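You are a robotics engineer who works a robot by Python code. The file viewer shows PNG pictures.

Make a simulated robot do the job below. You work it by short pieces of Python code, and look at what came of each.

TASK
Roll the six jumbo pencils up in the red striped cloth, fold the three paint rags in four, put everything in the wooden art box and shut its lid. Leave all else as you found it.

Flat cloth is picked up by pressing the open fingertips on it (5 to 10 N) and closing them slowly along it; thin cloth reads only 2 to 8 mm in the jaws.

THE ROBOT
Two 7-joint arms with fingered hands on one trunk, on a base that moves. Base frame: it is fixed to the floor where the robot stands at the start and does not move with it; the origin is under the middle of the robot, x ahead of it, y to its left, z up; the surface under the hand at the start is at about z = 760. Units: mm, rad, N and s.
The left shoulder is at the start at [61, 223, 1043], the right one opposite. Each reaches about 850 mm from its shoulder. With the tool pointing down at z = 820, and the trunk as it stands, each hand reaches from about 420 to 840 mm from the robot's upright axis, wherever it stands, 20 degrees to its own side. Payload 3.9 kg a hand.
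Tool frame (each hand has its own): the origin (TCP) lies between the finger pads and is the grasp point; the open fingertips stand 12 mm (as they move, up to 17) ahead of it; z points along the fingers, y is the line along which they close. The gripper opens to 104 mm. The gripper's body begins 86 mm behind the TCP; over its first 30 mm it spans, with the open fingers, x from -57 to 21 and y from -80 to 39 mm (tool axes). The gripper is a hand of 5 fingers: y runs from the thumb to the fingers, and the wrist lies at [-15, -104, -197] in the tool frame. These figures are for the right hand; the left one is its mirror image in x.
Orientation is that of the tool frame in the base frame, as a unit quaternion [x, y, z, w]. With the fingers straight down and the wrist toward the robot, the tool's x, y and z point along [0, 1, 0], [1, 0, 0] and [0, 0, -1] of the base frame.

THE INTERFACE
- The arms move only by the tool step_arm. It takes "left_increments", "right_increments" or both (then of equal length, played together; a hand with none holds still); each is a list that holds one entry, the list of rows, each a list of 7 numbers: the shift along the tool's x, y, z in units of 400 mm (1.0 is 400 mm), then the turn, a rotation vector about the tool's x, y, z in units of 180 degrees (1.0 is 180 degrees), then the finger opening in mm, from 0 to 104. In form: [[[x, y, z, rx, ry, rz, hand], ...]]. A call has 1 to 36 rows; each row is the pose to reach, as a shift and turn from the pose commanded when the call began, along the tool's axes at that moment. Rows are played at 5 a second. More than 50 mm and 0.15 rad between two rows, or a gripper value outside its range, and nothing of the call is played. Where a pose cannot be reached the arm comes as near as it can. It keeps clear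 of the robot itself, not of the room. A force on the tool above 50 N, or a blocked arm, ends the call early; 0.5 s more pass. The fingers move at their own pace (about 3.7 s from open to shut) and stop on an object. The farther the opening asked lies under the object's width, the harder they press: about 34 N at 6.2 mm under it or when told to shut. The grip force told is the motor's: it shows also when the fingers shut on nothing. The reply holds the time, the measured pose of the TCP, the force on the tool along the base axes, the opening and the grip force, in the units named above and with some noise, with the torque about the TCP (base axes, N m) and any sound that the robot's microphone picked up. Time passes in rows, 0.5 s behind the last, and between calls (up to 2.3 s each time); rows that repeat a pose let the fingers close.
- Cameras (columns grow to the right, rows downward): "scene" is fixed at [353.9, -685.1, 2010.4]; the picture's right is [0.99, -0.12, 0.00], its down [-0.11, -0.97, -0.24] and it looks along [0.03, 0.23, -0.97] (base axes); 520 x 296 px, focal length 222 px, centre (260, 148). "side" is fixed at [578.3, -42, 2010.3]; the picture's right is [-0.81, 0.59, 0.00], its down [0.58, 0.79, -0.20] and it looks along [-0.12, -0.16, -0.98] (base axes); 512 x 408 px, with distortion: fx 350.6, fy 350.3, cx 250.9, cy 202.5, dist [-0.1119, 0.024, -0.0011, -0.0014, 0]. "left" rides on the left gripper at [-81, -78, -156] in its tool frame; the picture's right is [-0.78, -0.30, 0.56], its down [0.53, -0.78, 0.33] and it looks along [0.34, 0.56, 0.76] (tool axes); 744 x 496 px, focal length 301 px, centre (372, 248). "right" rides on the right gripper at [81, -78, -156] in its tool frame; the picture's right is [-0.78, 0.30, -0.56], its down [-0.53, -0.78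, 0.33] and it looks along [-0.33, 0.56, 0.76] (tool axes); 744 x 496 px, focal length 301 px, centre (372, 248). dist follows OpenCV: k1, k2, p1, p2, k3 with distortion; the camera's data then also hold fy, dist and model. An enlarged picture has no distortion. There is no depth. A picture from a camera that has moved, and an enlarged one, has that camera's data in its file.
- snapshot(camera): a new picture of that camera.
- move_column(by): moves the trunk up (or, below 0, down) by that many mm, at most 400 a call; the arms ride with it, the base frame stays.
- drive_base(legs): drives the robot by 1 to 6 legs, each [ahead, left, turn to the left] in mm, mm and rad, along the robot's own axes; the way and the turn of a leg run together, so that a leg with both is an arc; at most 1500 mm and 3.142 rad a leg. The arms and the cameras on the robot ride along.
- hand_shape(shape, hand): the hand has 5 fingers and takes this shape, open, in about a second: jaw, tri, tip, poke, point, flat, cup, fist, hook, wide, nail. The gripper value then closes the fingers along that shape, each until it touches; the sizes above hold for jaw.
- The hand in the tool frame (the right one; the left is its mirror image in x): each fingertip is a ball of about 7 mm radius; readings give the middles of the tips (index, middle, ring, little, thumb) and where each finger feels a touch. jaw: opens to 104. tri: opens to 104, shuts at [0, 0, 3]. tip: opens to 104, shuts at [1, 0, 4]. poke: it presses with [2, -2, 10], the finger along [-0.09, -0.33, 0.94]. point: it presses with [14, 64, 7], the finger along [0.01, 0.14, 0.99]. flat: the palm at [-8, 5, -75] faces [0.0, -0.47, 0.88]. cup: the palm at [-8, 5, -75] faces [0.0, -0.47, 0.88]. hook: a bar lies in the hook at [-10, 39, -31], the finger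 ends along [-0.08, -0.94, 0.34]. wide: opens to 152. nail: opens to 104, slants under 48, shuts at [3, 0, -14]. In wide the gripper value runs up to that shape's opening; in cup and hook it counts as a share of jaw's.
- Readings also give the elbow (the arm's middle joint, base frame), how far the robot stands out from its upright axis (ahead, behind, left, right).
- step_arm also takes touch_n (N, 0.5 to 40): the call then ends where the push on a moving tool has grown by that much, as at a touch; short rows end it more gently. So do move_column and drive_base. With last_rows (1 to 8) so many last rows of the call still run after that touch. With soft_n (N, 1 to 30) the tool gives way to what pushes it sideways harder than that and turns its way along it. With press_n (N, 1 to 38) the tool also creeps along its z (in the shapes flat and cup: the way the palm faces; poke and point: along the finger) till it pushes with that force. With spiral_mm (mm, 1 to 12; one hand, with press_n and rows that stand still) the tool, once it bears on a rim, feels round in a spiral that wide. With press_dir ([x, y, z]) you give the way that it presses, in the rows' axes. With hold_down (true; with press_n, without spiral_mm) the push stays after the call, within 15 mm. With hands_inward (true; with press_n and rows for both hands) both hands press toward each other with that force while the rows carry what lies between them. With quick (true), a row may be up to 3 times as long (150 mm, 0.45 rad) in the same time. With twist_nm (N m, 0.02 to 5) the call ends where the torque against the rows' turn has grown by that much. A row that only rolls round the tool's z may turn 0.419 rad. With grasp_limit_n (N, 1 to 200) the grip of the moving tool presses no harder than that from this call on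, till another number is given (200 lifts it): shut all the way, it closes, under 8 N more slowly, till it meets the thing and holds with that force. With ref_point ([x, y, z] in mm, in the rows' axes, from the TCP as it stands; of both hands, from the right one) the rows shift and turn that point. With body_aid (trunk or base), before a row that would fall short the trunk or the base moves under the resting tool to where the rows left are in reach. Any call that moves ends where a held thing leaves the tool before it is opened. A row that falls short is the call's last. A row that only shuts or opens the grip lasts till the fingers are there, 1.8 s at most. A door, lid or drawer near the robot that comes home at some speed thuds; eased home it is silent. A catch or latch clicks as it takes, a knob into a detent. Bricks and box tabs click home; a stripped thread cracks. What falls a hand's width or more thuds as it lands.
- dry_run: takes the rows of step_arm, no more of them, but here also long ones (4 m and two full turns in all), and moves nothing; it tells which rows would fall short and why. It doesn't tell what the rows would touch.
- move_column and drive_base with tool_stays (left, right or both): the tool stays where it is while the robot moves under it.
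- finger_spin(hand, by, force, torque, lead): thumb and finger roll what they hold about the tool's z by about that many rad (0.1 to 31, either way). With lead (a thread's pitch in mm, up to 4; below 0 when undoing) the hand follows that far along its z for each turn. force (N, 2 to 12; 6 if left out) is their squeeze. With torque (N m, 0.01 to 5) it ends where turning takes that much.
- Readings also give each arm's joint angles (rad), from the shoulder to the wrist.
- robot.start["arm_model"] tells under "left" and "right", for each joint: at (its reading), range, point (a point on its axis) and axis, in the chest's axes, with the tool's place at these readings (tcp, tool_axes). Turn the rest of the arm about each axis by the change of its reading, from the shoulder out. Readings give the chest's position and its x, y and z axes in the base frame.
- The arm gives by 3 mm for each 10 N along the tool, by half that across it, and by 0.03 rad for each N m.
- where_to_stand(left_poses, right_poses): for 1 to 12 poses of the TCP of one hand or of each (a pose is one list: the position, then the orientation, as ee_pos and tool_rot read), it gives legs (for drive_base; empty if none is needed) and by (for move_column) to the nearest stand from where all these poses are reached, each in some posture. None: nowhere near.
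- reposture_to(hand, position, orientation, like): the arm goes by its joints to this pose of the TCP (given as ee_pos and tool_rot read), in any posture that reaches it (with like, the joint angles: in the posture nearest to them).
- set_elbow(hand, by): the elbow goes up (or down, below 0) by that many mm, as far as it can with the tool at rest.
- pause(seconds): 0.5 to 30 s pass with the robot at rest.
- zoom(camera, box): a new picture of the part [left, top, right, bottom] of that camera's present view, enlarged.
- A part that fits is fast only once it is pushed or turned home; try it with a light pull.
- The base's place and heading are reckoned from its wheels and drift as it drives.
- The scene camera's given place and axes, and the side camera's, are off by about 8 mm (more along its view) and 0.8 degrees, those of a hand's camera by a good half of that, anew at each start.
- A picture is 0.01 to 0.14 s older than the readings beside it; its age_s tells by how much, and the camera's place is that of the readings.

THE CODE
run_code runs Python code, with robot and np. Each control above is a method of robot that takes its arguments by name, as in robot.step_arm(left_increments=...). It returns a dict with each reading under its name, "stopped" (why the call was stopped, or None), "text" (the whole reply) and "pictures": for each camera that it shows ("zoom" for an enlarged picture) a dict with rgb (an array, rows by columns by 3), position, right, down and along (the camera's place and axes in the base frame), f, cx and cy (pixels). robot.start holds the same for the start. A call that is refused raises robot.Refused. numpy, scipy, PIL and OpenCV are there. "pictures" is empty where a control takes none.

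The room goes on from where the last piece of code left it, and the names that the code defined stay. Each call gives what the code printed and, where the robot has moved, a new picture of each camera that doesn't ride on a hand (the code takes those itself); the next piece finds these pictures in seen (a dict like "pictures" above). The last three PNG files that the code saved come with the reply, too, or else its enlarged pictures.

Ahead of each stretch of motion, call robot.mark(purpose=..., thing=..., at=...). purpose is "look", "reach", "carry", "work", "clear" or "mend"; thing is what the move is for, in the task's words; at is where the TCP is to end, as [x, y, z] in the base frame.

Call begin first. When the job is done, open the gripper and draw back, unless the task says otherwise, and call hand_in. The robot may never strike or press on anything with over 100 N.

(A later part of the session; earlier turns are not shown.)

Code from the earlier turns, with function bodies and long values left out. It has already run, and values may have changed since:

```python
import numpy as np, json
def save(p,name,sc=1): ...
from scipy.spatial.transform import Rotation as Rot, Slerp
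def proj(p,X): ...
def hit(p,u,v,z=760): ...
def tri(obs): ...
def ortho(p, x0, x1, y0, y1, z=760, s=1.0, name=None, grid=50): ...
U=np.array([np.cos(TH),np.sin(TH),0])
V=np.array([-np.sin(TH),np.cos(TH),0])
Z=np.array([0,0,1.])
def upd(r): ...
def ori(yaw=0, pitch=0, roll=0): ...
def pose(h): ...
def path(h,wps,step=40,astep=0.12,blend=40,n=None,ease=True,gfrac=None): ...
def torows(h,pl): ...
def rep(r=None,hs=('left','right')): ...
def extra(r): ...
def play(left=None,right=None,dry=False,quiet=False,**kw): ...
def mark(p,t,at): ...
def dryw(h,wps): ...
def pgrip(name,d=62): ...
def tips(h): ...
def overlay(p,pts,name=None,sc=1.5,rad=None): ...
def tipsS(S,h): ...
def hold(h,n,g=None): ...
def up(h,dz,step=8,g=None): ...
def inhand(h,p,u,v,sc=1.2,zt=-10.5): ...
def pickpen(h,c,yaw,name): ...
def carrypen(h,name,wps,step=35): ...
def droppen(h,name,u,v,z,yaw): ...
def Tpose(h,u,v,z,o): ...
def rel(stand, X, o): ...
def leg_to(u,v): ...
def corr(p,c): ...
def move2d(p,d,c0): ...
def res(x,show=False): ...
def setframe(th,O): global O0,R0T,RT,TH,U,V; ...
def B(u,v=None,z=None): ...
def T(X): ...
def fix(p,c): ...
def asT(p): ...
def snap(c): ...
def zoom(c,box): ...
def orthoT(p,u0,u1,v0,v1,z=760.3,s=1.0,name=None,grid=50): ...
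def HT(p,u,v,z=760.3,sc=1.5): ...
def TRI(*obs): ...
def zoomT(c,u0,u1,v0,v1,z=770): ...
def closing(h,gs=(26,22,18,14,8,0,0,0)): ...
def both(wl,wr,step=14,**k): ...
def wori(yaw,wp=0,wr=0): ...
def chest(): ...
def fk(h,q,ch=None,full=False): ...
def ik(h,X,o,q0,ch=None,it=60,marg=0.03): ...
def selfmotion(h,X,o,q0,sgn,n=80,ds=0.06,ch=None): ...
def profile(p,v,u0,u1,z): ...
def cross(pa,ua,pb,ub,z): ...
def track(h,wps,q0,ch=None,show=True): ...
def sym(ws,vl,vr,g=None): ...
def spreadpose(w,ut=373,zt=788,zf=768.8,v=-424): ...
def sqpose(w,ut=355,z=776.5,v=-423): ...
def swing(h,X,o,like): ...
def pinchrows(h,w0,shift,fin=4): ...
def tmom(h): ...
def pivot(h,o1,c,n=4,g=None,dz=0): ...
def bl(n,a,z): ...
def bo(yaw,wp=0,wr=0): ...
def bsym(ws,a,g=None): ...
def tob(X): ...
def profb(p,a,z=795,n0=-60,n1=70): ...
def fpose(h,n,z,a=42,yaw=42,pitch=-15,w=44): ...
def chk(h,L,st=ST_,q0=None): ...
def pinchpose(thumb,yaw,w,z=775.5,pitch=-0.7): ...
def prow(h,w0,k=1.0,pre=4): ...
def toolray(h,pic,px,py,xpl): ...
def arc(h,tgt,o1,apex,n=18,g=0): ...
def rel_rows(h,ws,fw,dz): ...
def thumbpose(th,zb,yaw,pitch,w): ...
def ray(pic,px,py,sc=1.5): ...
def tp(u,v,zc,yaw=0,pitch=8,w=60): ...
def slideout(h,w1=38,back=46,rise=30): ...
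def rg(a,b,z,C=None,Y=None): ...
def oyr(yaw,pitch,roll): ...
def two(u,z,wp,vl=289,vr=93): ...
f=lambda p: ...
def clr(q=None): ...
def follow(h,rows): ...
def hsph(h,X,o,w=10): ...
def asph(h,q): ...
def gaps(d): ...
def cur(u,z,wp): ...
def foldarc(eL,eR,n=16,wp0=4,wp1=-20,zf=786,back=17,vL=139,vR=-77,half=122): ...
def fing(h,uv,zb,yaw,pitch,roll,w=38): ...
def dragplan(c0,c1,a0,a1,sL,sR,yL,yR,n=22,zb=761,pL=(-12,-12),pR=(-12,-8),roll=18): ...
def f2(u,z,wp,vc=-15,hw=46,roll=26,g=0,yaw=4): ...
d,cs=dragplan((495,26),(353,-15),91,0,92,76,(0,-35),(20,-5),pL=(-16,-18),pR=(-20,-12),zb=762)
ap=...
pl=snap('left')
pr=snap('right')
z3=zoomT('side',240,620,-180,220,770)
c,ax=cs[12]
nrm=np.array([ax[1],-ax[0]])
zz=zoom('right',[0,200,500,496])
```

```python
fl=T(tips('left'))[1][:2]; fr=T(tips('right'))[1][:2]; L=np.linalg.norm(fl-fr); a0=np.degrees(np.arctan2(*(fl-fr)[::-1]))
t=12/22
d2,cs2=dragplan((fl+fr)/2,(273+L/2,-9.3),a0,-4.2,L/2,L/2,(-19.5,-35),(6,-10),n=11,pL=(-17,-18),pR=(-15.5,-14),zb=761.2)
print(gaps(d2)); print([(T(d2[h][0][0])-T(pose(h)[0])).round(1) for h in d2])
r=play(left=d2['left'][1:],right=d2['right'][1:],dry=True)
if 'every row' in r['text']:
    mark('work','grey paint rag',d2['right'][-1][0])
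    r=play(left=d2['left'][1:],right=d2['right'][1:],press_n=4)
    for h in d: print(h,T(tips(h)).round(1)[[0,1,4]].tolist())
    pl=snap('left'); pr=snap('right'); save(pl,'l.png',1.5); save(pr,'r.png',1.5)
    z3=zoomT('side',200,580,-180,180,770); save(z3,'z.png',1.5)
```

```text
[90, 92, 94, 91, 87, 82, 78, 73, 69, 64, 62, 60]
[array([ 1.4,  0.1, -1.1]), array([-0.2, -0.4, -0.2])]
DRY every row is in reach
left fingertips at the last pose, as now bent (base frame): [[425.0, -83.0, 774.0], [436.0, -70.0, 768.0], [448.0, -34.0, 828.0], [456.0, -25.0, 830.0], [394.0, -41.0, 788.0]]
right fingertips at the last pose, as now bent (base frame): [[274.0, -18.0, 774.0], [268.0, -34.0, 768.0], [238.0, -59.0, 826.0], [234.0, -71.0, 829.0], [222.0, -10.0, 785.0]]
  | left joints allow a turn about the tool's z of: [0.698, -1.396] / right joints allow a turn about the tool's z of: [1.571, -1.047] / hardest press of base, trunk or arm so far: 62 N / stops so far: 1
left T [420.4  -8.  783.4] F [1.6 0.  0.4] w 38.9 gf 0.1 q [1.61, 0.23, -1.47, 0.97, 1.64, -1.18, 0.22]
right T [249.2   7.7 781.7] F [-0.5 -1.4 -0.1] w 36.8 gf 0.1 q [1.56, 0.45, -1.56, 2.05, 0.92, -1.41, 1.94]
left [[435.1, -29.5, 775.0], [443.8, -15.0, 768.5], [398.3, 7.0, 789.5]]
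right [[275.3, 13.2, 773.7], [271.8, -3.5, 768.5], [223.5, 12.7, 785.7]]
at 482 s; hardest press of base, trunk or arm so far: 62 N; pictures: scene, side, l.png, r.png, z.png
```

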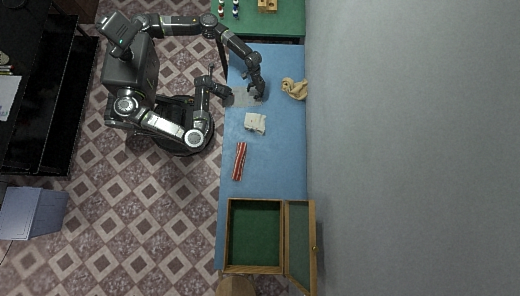

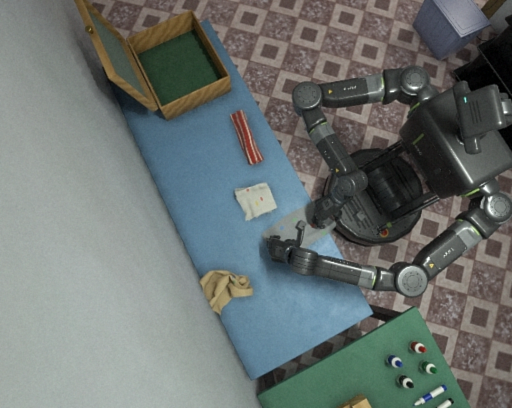

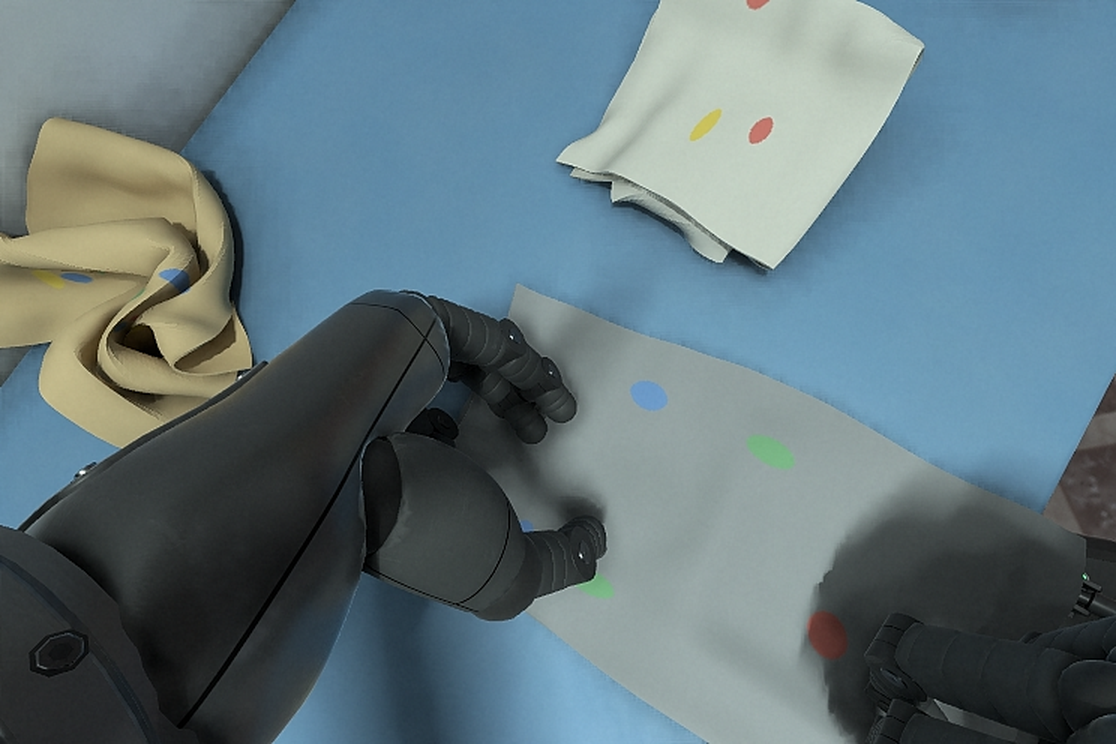

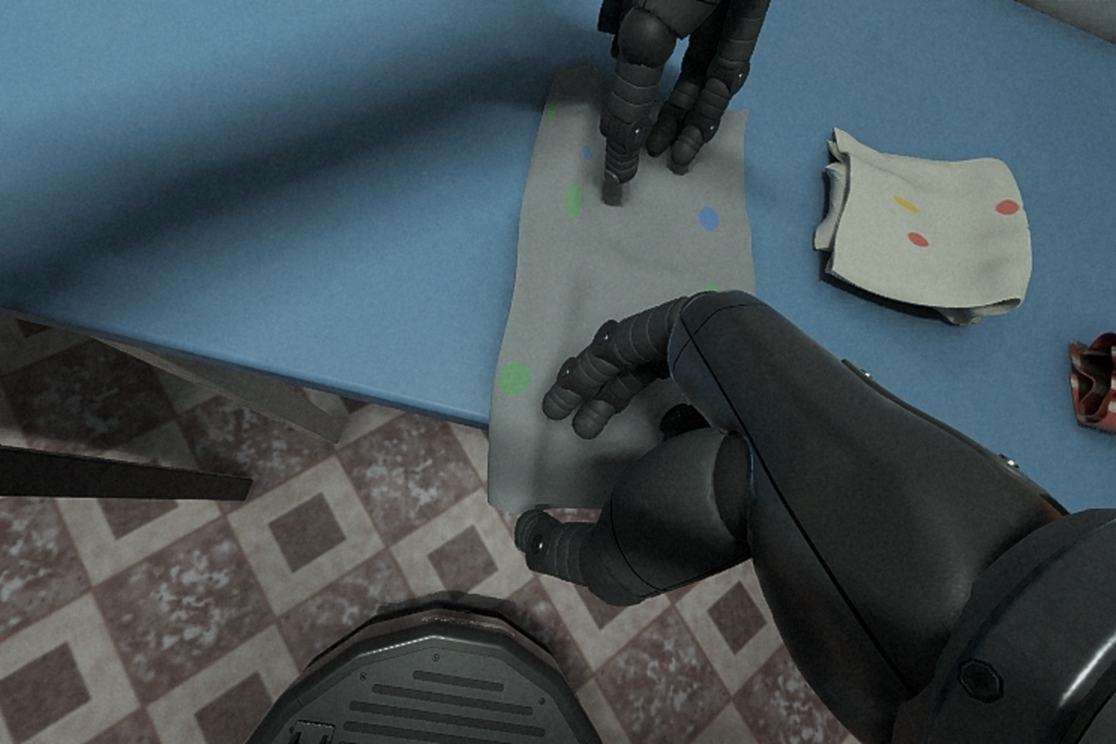

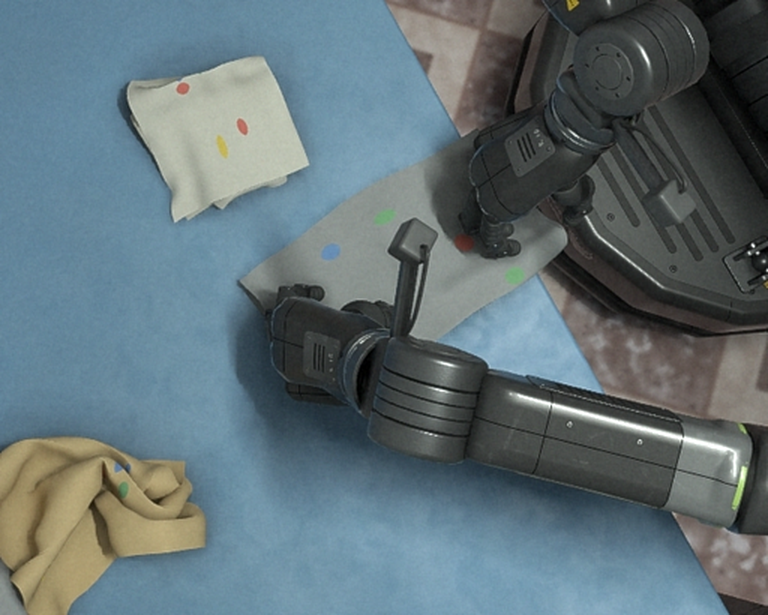

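```python
for z in (762,755,748): print(z,'NR',HT(pl,1086,540,z).round(1),'NL',HT(pr,490,503,z).round(1),HT(z3,567,252,z).round(1),'mid',HT(pr,590,508,z).round(1))
print('edge',HT(pl,1043,513,759).round(1),HT(pl,1115,372,759).round(1),HT(pr,488,428,757).round(1))
print('FR',TRI((pl,518,283,1.5),(pr,748,110,1.5)),'FL',HT(pr,557,68,765))
print('NL tri',TRI((pr,490,503,1.5),(z3,567,252,1.5)))
save(zoom('left',[600,280,744,440]),'z.png',1)
```

```text
762 NR [250.  -89.2 762. ] NL [228.4  30.3 762. ] [234.2  40.  762. ] mid [235.1 -13.6 762. ]
755 NR [245.1 -91.4 755. ] NL [228.5  29.9 755. ] [232.3  40.  755. ] mid [235.4 -15.5 755. ]
748 NR [240.2 -93.7 748. ] NL [228.6  29.4 748. ] [230.4  40.  748. ] mid [235.8 -17.5 748. ]
edge [262.4 -91.7 759. ] [ 262.3 -153.8  759. ] [260.4  38.8 757. ]
FR (array([484.8, -68. , 772.8]), [0.4700292960383564, 0.4700292960384072]) FL [474.7  51.1 765. ]
NL tri (array([229.6,  34.8, 749.3]), [5.331348581150904, 5.3313485811508885])
at 482 s; hardest press of base, trunk or arm so far: 62 N; pictures: z.png
```

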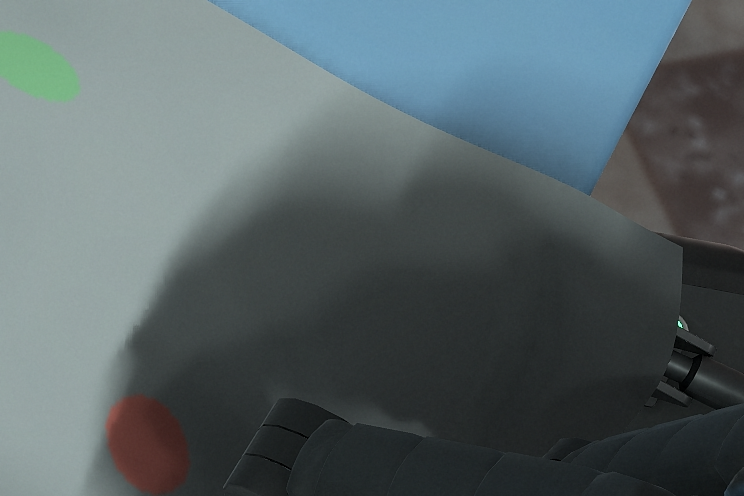

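```python
(pL,oL),(pR,oR)=pose('left'),pose('right')
dl=-U*5.5-V*9; dr=-U*4.5+V*5
L_=[(pL+dl*t,oL,38) for t in(.3,.7,1,1)]; R_=[(pR+dr*t,oR,38) for t in(.3,.7,1,1)]
mark('work','grey paint rag',R_[-1][0])
r=play(left=L_,right=R_,press_n=4)
pl=snap('left'); pr=snap('right'); save(pl,'l.png',1.5); save(pr,'r.png',1.5)
```

```text
| left joints allow a turn about the tool's z of: [0.698, -1.396] / right joints allow a turn about the tool's z of: [1.396, -1.047] / hardest press of base, trunk or arm so far: 62 N / stops so far: 1
left T [414.4 -16.9 782.2] F [ 1.  -0.8  1.7] w 39.7 gf 0.1 q [1.6, 0.23, -1.48, 1.0, 1.63, -1.17, 0.26]
right T [244.6  13.8 779.5] F [ 0.4 -1.6  4.2] w 37.4 gf 0.0 q [1.55, 0.43, -1.57, 2.05, 0.9, -1.42, 1.96]
at 483 s; hardest press of base, trunk or arm so far: 62 N; pictures: scene, side, l.png, r.png
```

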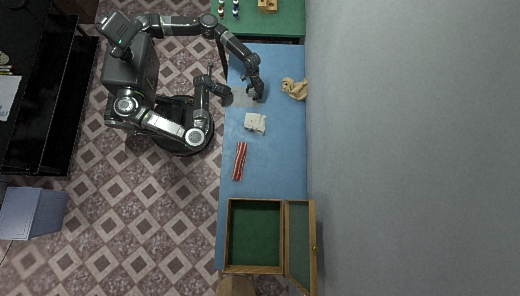

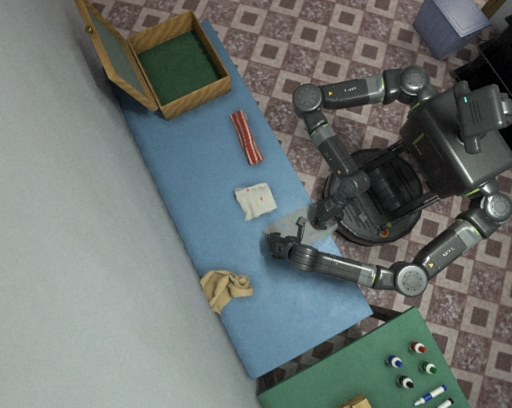

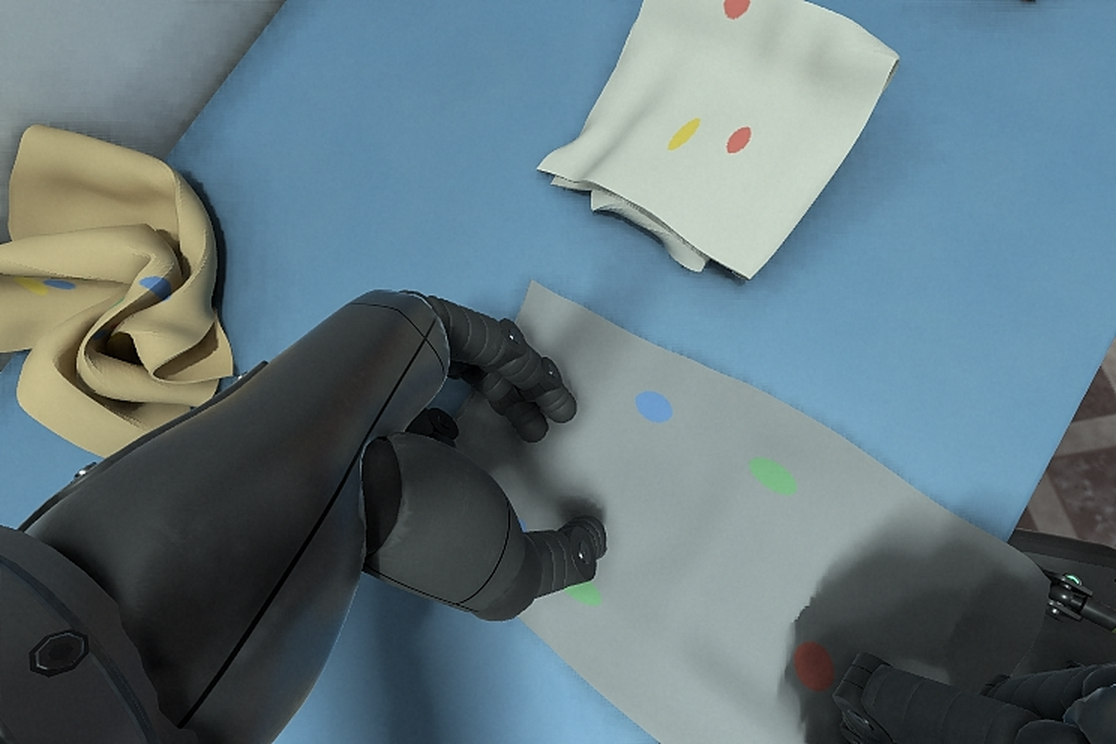

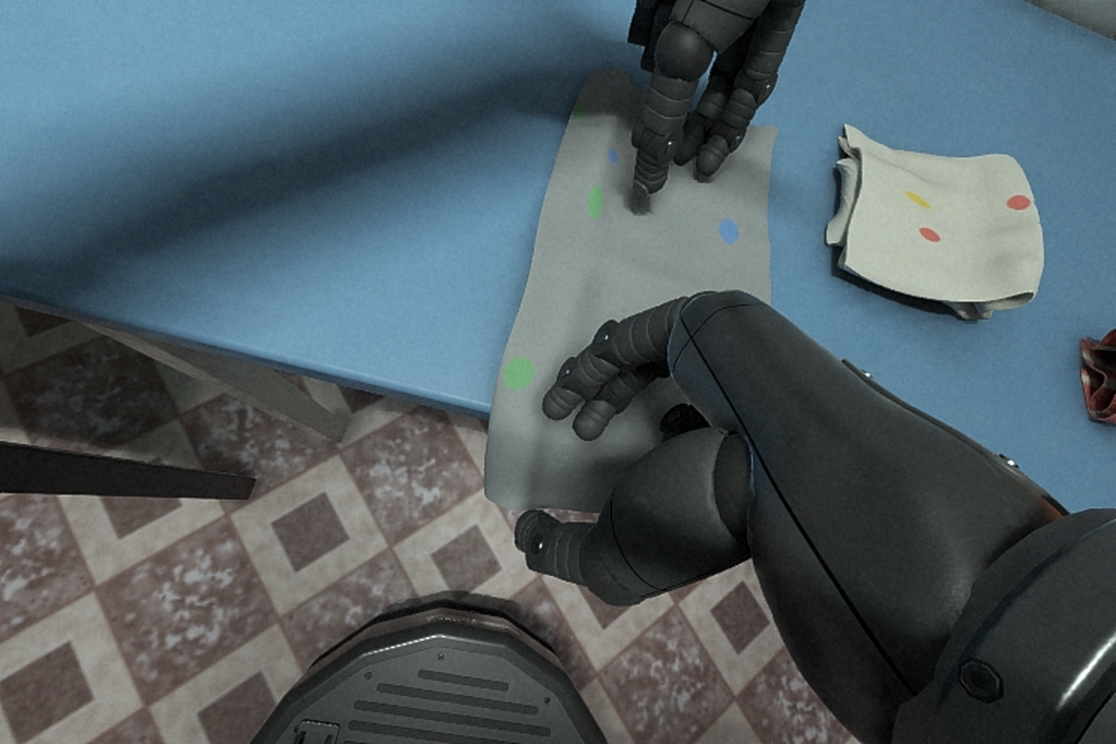

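```python
def f2(u,z,wp,g=0,vc=-24.5,hw=45.5,roll=26,yaw=4):
    Rw=Rot.from_rotvec(-V*np.radians(wp))
    return (B(u,vc+hw,z),Rw*oyr(-yaw,0,-roll),g),(B(u,vc-hw,z),Rw*oyr(yaw,0,roll),g)
(pL,oL),(pR,oR)=pose('left'),pose('right')
wl=[(pL+Z*22,oL,40),f2(320,825,10,50,hw=70)[0],f2(225,803,45,60,hw=58)[0],f2(192,757,70,60)[0]]
wr=[(pR+Z*22,oR,40),f2(225,812,10,50,hw=55)[1],f2(200,797,45,60,hw=52)[1],f2(192,757,70,60)[1]]
d=both(wl,wr,step=35,astep=0.11,blend=25)
print(len(d['left']),gaps(d)); print([clr(q) for q in follow('left',d['left'])])
for h in d: print([int(min(s[2]-s[3] for s in hsph(h,*x) if T(s[:3])[0]+s[3]>262) if any(T(s[:3])[0]+s[3]>262 for s in hsph(h,*x)) else 999) for x in d[h]])
r=play(**d,dry=True)
```

```text
19 [54, 49, 53, 61, 73, 88, 98, 100, 97, 93, 90, 80, 71, 63, 56, 50, 44, 41, 39]
[190, 174, 152, 133, 119, 110, 104, 100, 98, 98, 91, 81, 73, 70, 70, 71, 72, 73, 73]
[771, 781, 786, 791, 796, 801, 806, 808, 803, 795, 812, 812, 812, 810, 999, 999, 999, 999, 999]
[769, 779, 783, 787, 792, 796, 799, 800, 801, 830, 831, 999, 999, 999, 999, 999, 999, 999, 999]
DRY right hand would fall short: row 9, 10, 11, 12, 13 (row 9: joint 4 at its end (1 is at the shoulder); short by 3.0 mm and 0.052 rad; another posture of the arm reaches the last pose; with body_aid the robot looks for a place from which the rows are in reach)
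left fingertips at the last pose, as now bent (base frame): [[199.0, -9.0, 781.0], [208.0, 6.0, 780.0], [161.0, 56.0, 767.0], [163.0, 68.0, 767.0], [186.0, 5.0, 731.0]]
right fingertips at the last pose, as now bent (base frame): [[189.0, -77.0, 780.0], [193.0, -95.0, 777.0], [135.0, -128.0, 766.0], [131.0, -141.0, 766.0], [172.0, -87.0, 730.0]]
at 483 s; hardest press of base, trunk or arm so far: 62 N; pictures: scene, side
```

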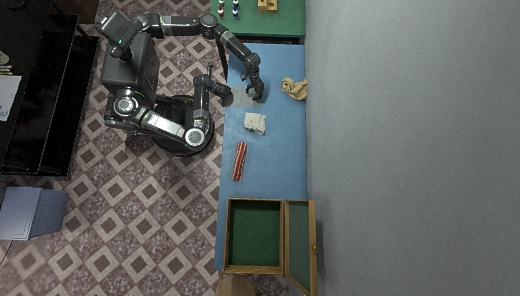

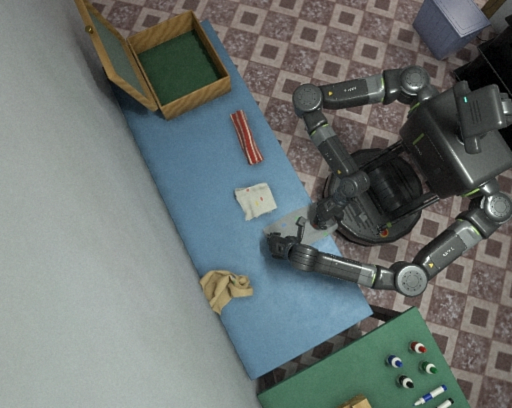

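```python
wr=[(pR+Z*20,oR,40),f2(245,808,10,50,hw=50)[1],f2(218,782,42,60,hw=52)[1],f2(192,757,70,60)[1]]
d=both(wl,wr,step=35,astep=0.11,blend=25)
print(len(d['left']),gaps(d))
print([T(X+o.apply([0,-g/2-8,3])).round().tolist() for X,o,g in d['right']][2:15:2])
r=play(**d,dry=True)
if 'every row' in r['text']:
    mark('reach','grey paint rag',d['right'][-1][0])
    r=play(**d)
    pl=snap('left'); pr=snap('right'); save(pl,'l.png',1.5); save(pr,'r.png',1.5)
    z3=zoomT('side',180,520,-180,140,770); save(z3,'z.png',1.5)
```

```text
19 [54, 47, 48, 53, 64, 77, 87, 92, 91, 89, 84, 76, 70, 63, 56, 50, 44, 41, 39]
[[215.0, -12.0, 803.0], [214.0, -47.0, 801.0], [211.0, -75.0, 796.0], [203.0, -76.0, 782.0], [196.0, -77.0, 767.0], [191.0, -77.0, 753.0], [187.0, -75.0, 739.0]]
DRY every row is in reach
left fingertips at the last pose, as now bent (base frame): [[199.0, -9.0, 781.0], [208.0, 6.0, 780.0], [161.0, 56.0, 767.0], [163.0, 68.0, 767.0], [186.0, 5.0, 731.0]]
right fingertips at the last pose, as now bent (base frame): [[189.0, -77.0, 780.0], [193.0, -95.0, 777.0], [135.0, -128.0, 766.0], [131.0, -141.0, 766.0], [172.0, -87.0, 730.0]]
  | left joints allow a turn about the tool's z of: [3.491, -2.967] / right joints allow a turn about the tool's z of: [2.967, -4.538] / hardest press of base, trunk or arm so far: 62 N / stops so far: 1
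left T [192.5  22.6 757.1] F [-3.2  0.7 -1.9] w 58.8 gf 0.1 q [0.73, 0.74, -1.76, 2.08, -1.54, -1.29, 2.07]
right T [191.5 -69.4 755.6] F [ 2.  -2.9  2.2] w 60.3 gf 0.0 q [0.85, 0.78, -1.92, 2.09, -1.52, -1.4, 2.11]
at 488 s; hardest press of base, trunk or arm so far: 62 N; pictures: scene, side, l.png, r.png, z.png
```

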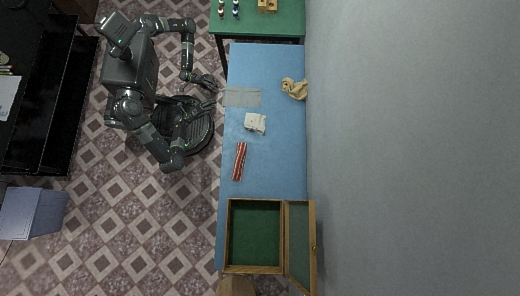

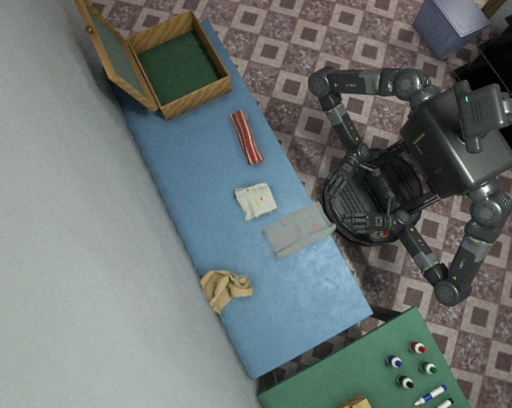

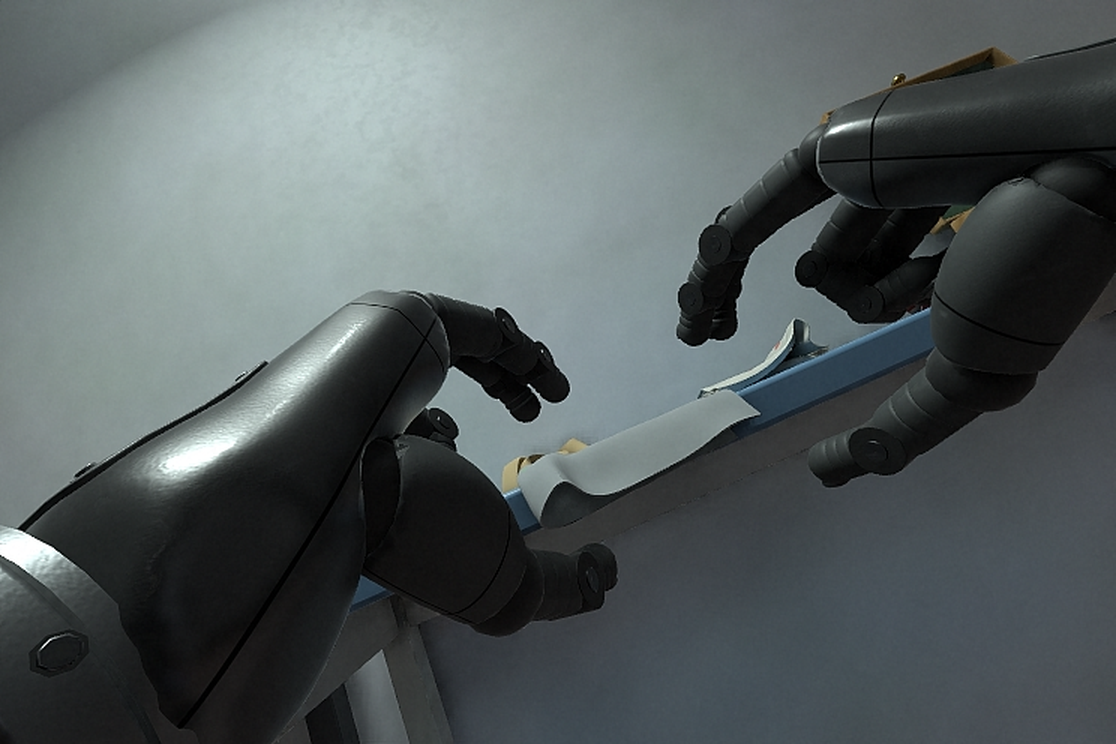

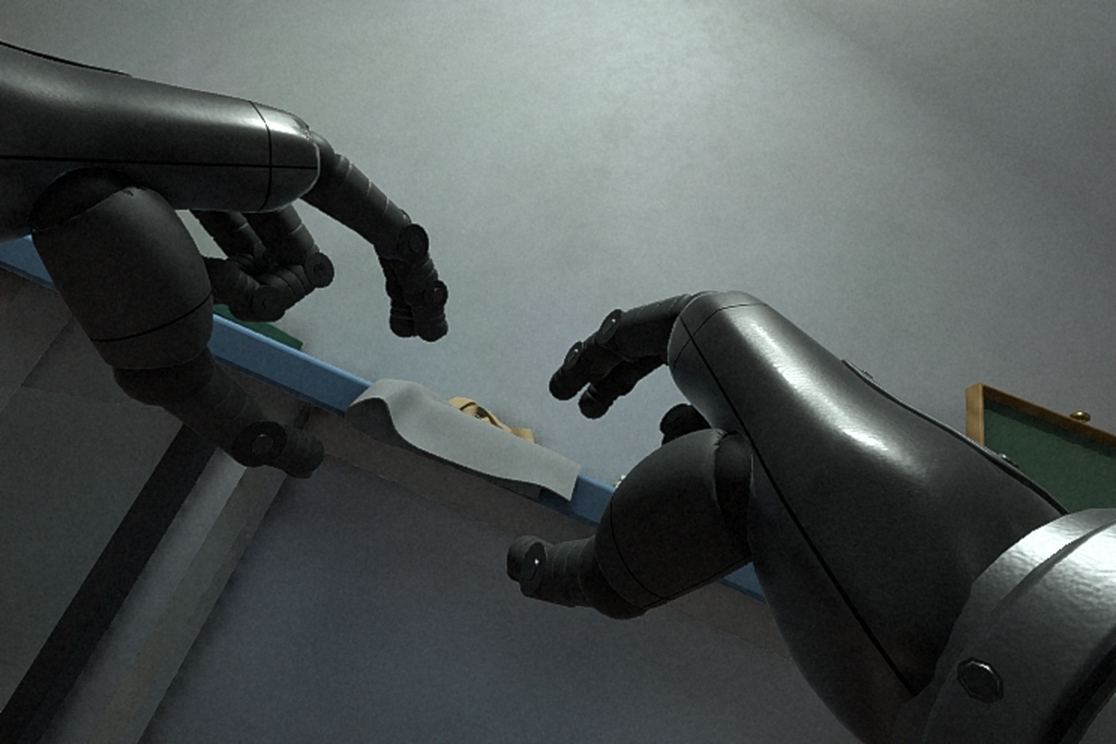

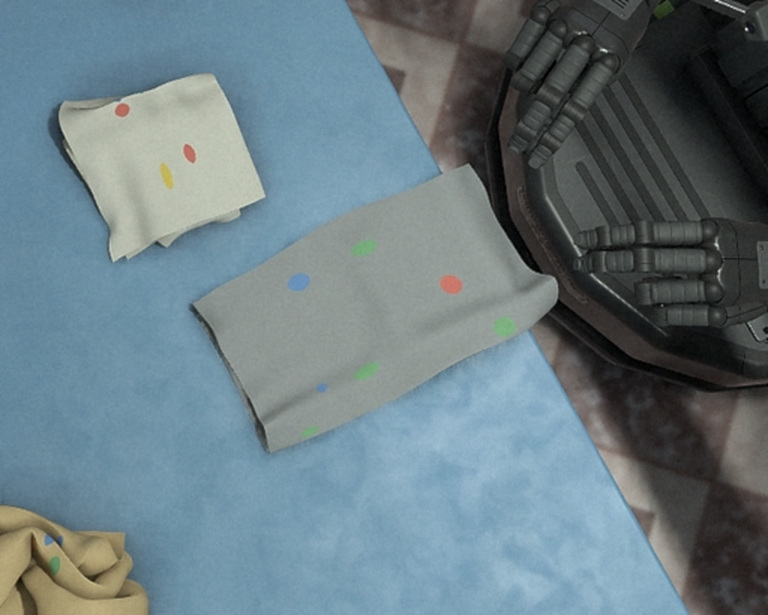

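```python
za=zoom('left',[325,240,535,380]); zb=zoom('right',[205,225,415,365]); save(za,'l.png',1.5); save(zb,'r.png',1.5)
```

```text
at 488 s; hardest press of base, trunk or arm so far: 62 N; pictures: l.png, r.png
```

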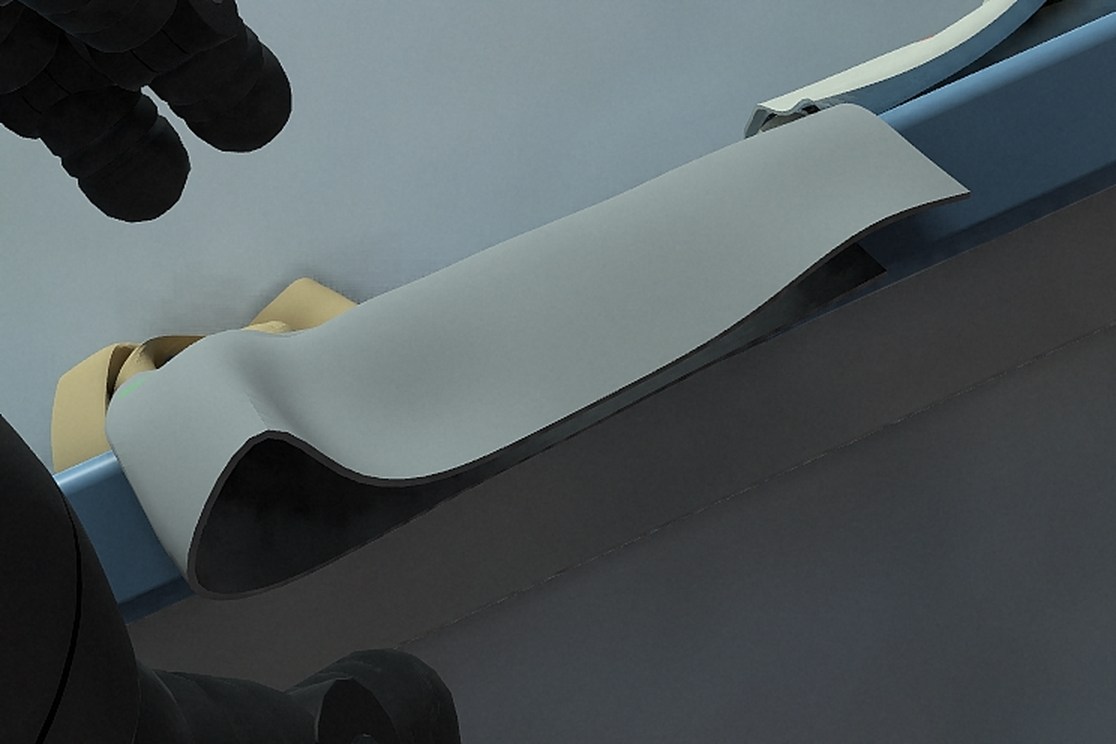

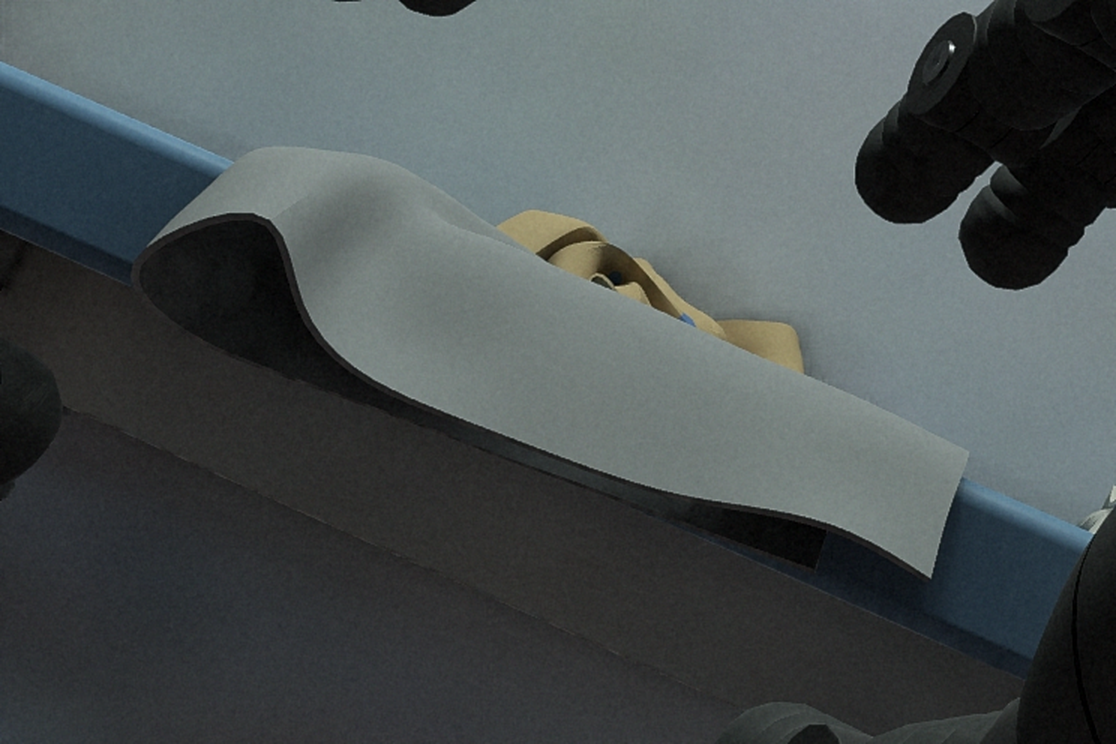

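```python
for nm,a,b in[('top corner',(969,193),(931,577)),('low corner',(886,271),(816,569)),('loop top',(274,431),(266,219)),('loop left',(192,572),(135,266)),('top edge at table',(879,116),(961,480))]:
    print(nm,TRI((za,*a,1.5),(zb,*b,1.5)))
print(HT(z3,192,303,770),HT(z3,268,452,764),HT(z3,470,163,750),HT(z3,556,290,760),HT(z3,440,177,759),HT(z3,530,333,759))
for h in('left','right'): print(T(tips(h)).round().tolist())
```

```text
top corner (array([239. , -82.4, 743.3]), [0.5706683902631395, 0.5706683902630003])
low corner (array([240.4, -66.8, 737.9]), [0.6596564478975308, 0.6596564478977459])
loop top (array([221.8,  22.2, 751.5]), [0.47210509607480444, 0.47210509607480106])
loop left (array([230.2,  39.3, 738.7]), [0.8649431281488985, 0.8649431281487738])
top edge at table (array([253.5, -82.1, 758.6]), [0.8400705679676868, 0.8400705679677266])
[473.2 -78.7 770. ] [475.2  40.4 764. ] [238.  -76.4 750. ] [232.7  36.  760. ] [265.4 -76.8 759. ] [265.2  54.3 759. ]
[[205.0, 10.0, 791.0], [213.0, 26.0, 790.0], [154.0, 70.0, 766.0], [154.0, 83.0, 767.0], [182.0, 23.0, 720.0]]
[[204.0, -56.0, 790.0], [212.0, -74.0, 788.0], [154.0, -116.0, 765.0], [152.0, -129.0, 766.0], [181.0, -71.0, 720.0]]
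at 488 s; hardest press of base, trunk or arm so far: 62 N; pictures: none, as the robot has not moved
```

```python
VC2,HW2=-14,41
def g2(u,z,wp,g=0): return f2(u,z,wp,g,vc=VC2,hw=HW2)
ap=both([g2(215,754,70,60)[0],g2(255,754,70,60)[0]],[g2(215,754,70,60)[1],g2(256,754,70,60)[1]],step=16)
ws=[55,49.5,44,38.5,33,27.5,22,16.5,11,5.5,0,0,0,0]
cl=dict(left=[],right=[])
for w in ws:
    t=1-w/60
    cl['left'].append(g2(255-10.5*t,754+10.5*t,70,w)[0]); cl['right'].append(g2(256-9.5*t,754+9.5*t,70,w)[1])
d={h:ap[h]+cl[h] for h in ap}
print(gaps(d),min(clr(q) for q in follow('left',d['left'])))
r=play(**d,dry=True)
if 'every row' in r['text']:
    mark('reach','grey paint rag',d['right'][-1][0])
    r=play(**d,grasp_limit_n=15)
    pl=snap('left'); pr=snap('right'); save(pl,'l.png',1.5); save(pr,'r.png',1.5)
    z3=zoomT('side',180,520,-180,140,770); save(z3,'z.png',1.5)
```

```text
[38, 33, 30, 30, 30, 30, 30, 30, 30, 30, 30, 30, 30, 30, 30, 30, 30, 30, 30, 30] 62
DRY every row is in reach
left fingertips at the last pose, as now bent (base frame): [[254.0, -14.0, 799.0], [264.0, 1.0, 797.0], [213.0, 53.0, 775.0], [215.0, 65.0, 775.0], [234.0, 3.0, 728.0]]
right fingertips at the last pose, as now bent (base frame): [[249.0, -71.0, 798.0], [254.0, -88.0, 796.0], [191.0, -122.0, 773.0], [188.0, -135.0, 774.0], [225.0, -81.0, 728.0]]
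  | left joints allow a turn about the tool's z of: [4.712, -2.967] / right joints allow a turn about the tool's z of: [2.967, -4.712] / hardest press of base, trunk or arm so far: 62 N / stops so far: 1
left T [243.8  27.  765.2] F [-4.5 -0.2 -1.5] w 0.0 gf 14.8 q [0.82, 0.74, -1.7, 2.02, -1.46, -1.21, 2.13]
right T [247.3 -55.  763.8] F [ 1.8 -2.1  3.4] w 0.0 gf 15.2 q [0.94, 0.72, -1.84, 2.01, -1.4, -1.31, 2.15]
at 493 s; hardest press of base, trunk or arm so far: 62 N; pictures: scene, side, l.png, r.png, z.png
```

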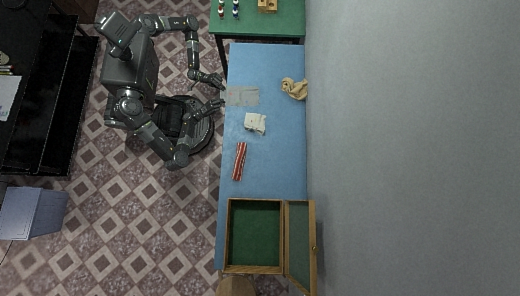

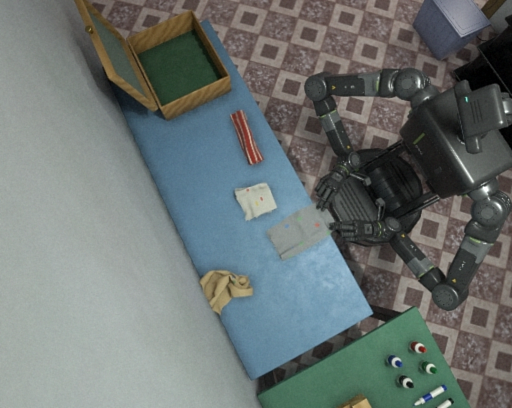

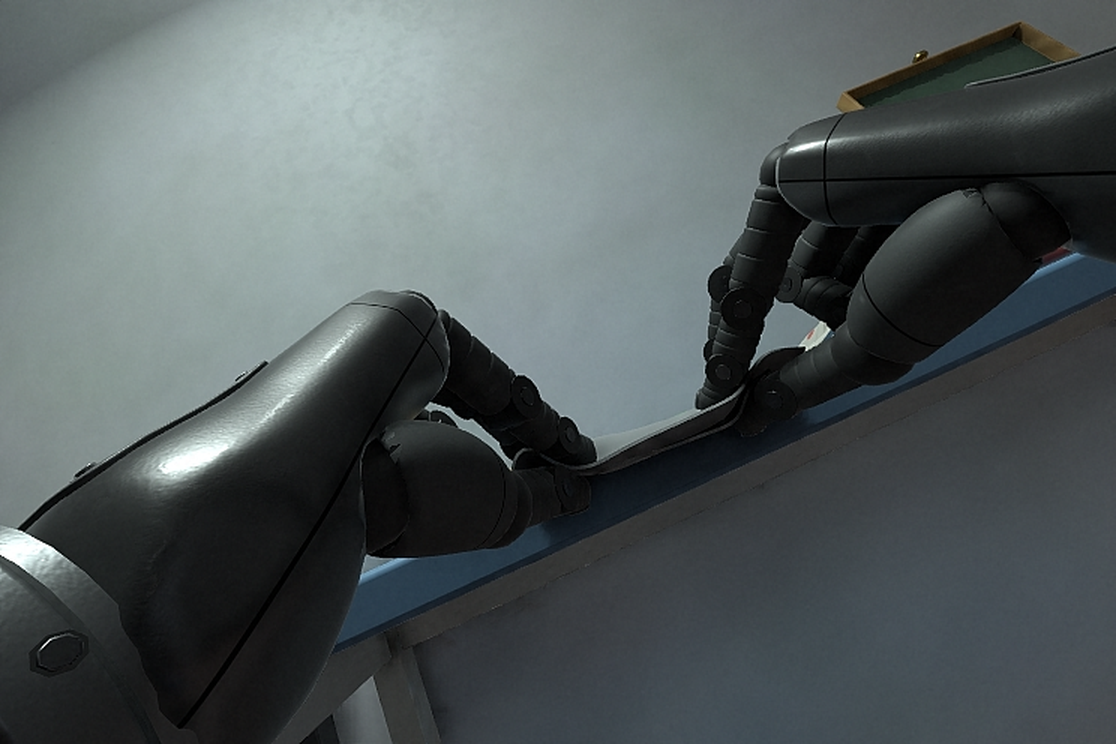

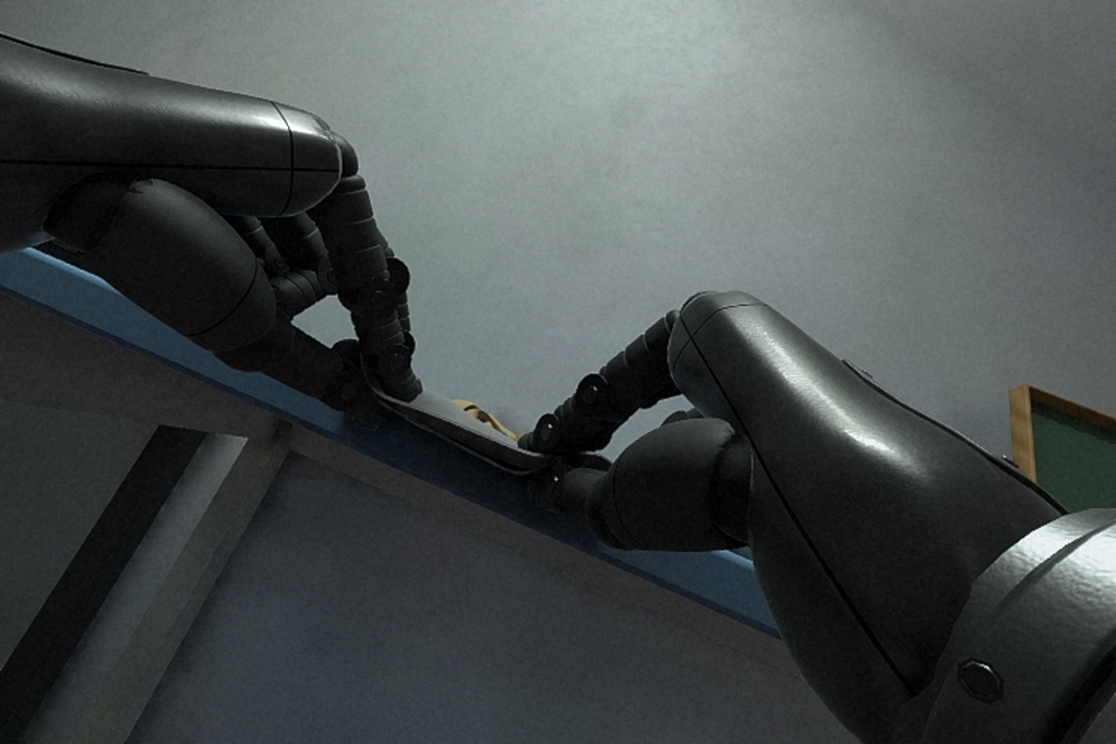

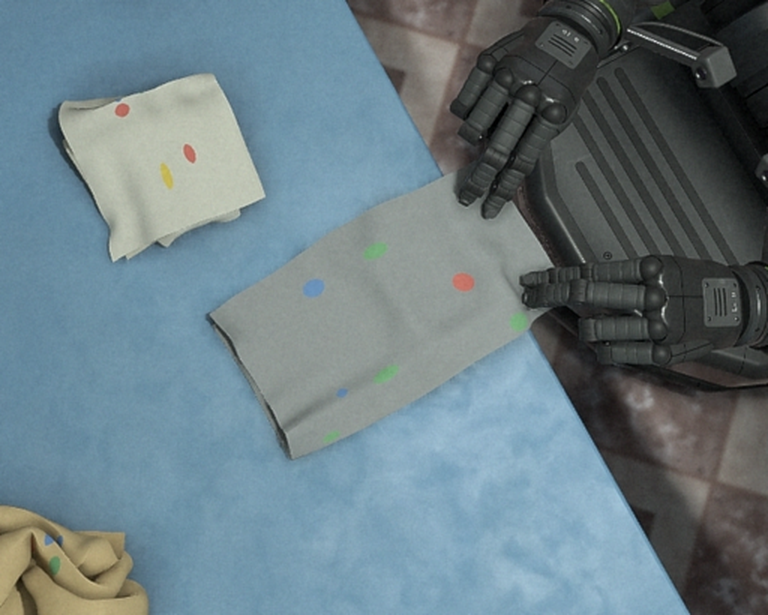

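```python
print(HT(z3,209,313,770),HT(z3,291,459,764))
W=[g2(252,795,58),g2(282,832,33),g2(330,851,8),g2(350,851,0)]
d=both([w[0] for w in W],[w[1] for w in W],step=14,astep=0.085,blend=20)
print(len(d['left']),min(gaps(d)),min(clr(q) for q in follow('left',d['left'])))
r=play(**d,dry=True)
if 'every row' in r['text']:
    mark('work','grey paint rag',d['right'][-1][0])
    r=play(**d)
    pl=snap('left'); pr=snap('right'); save(pl,'l.png',1.5); save(pr,'r.png',1.5)
    z3=zoomT('side',220,540,-160,140,770); save(z3,'z.png',1.5)
```

```text
[465.8 -66.6 770. ] [463.   52.4 764. ]
16 30 63
DRY every row is in reach
left fingertips at the last pose, as now bent (base frame): [[349.0, -23.0, 850.0], [354.0, -12.0, 844.0], [353.0, 35.0, 894.0], [355.0, 47.0, 894.0], [340.0, -15.0, 846.0]]
right fingertips at the last pose, as now bent (base frame): [[338.0, -83.0, 853.0], [341.0, -100.0, 844.0], [326.0, -145.0, 896.0], [325.0, -157.0, 896.0], [329.0, -94.0, 848.0]]
  | left joints allow a turn about the tool's z of: [0.698, -2.618] / right joints allow a turn about the tool's z of: [2.618, -0.524] / hardest press of base, trunk or arm so far: 62 N / stops so far: 1
left T [350.3  27.1 851. ] F [-1.1 -2.4  0.5] w 0.0 gf 14.9 q [1.56, 0.72, -1.41, 1.94, 0.97, -1.03, 1.41]
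right T [350.2 -54.2 851.3] F [0.1 0.5 0. ] w 0.0 gf 15.1 q [1.69, 0.72, -1.56, 1.93, 1.0, -0.96, 1.47]
at 497 s; hardest press of base, trunk or arm so far: 62 N; pictures: scene, side, l.png, r.png, z.png
```

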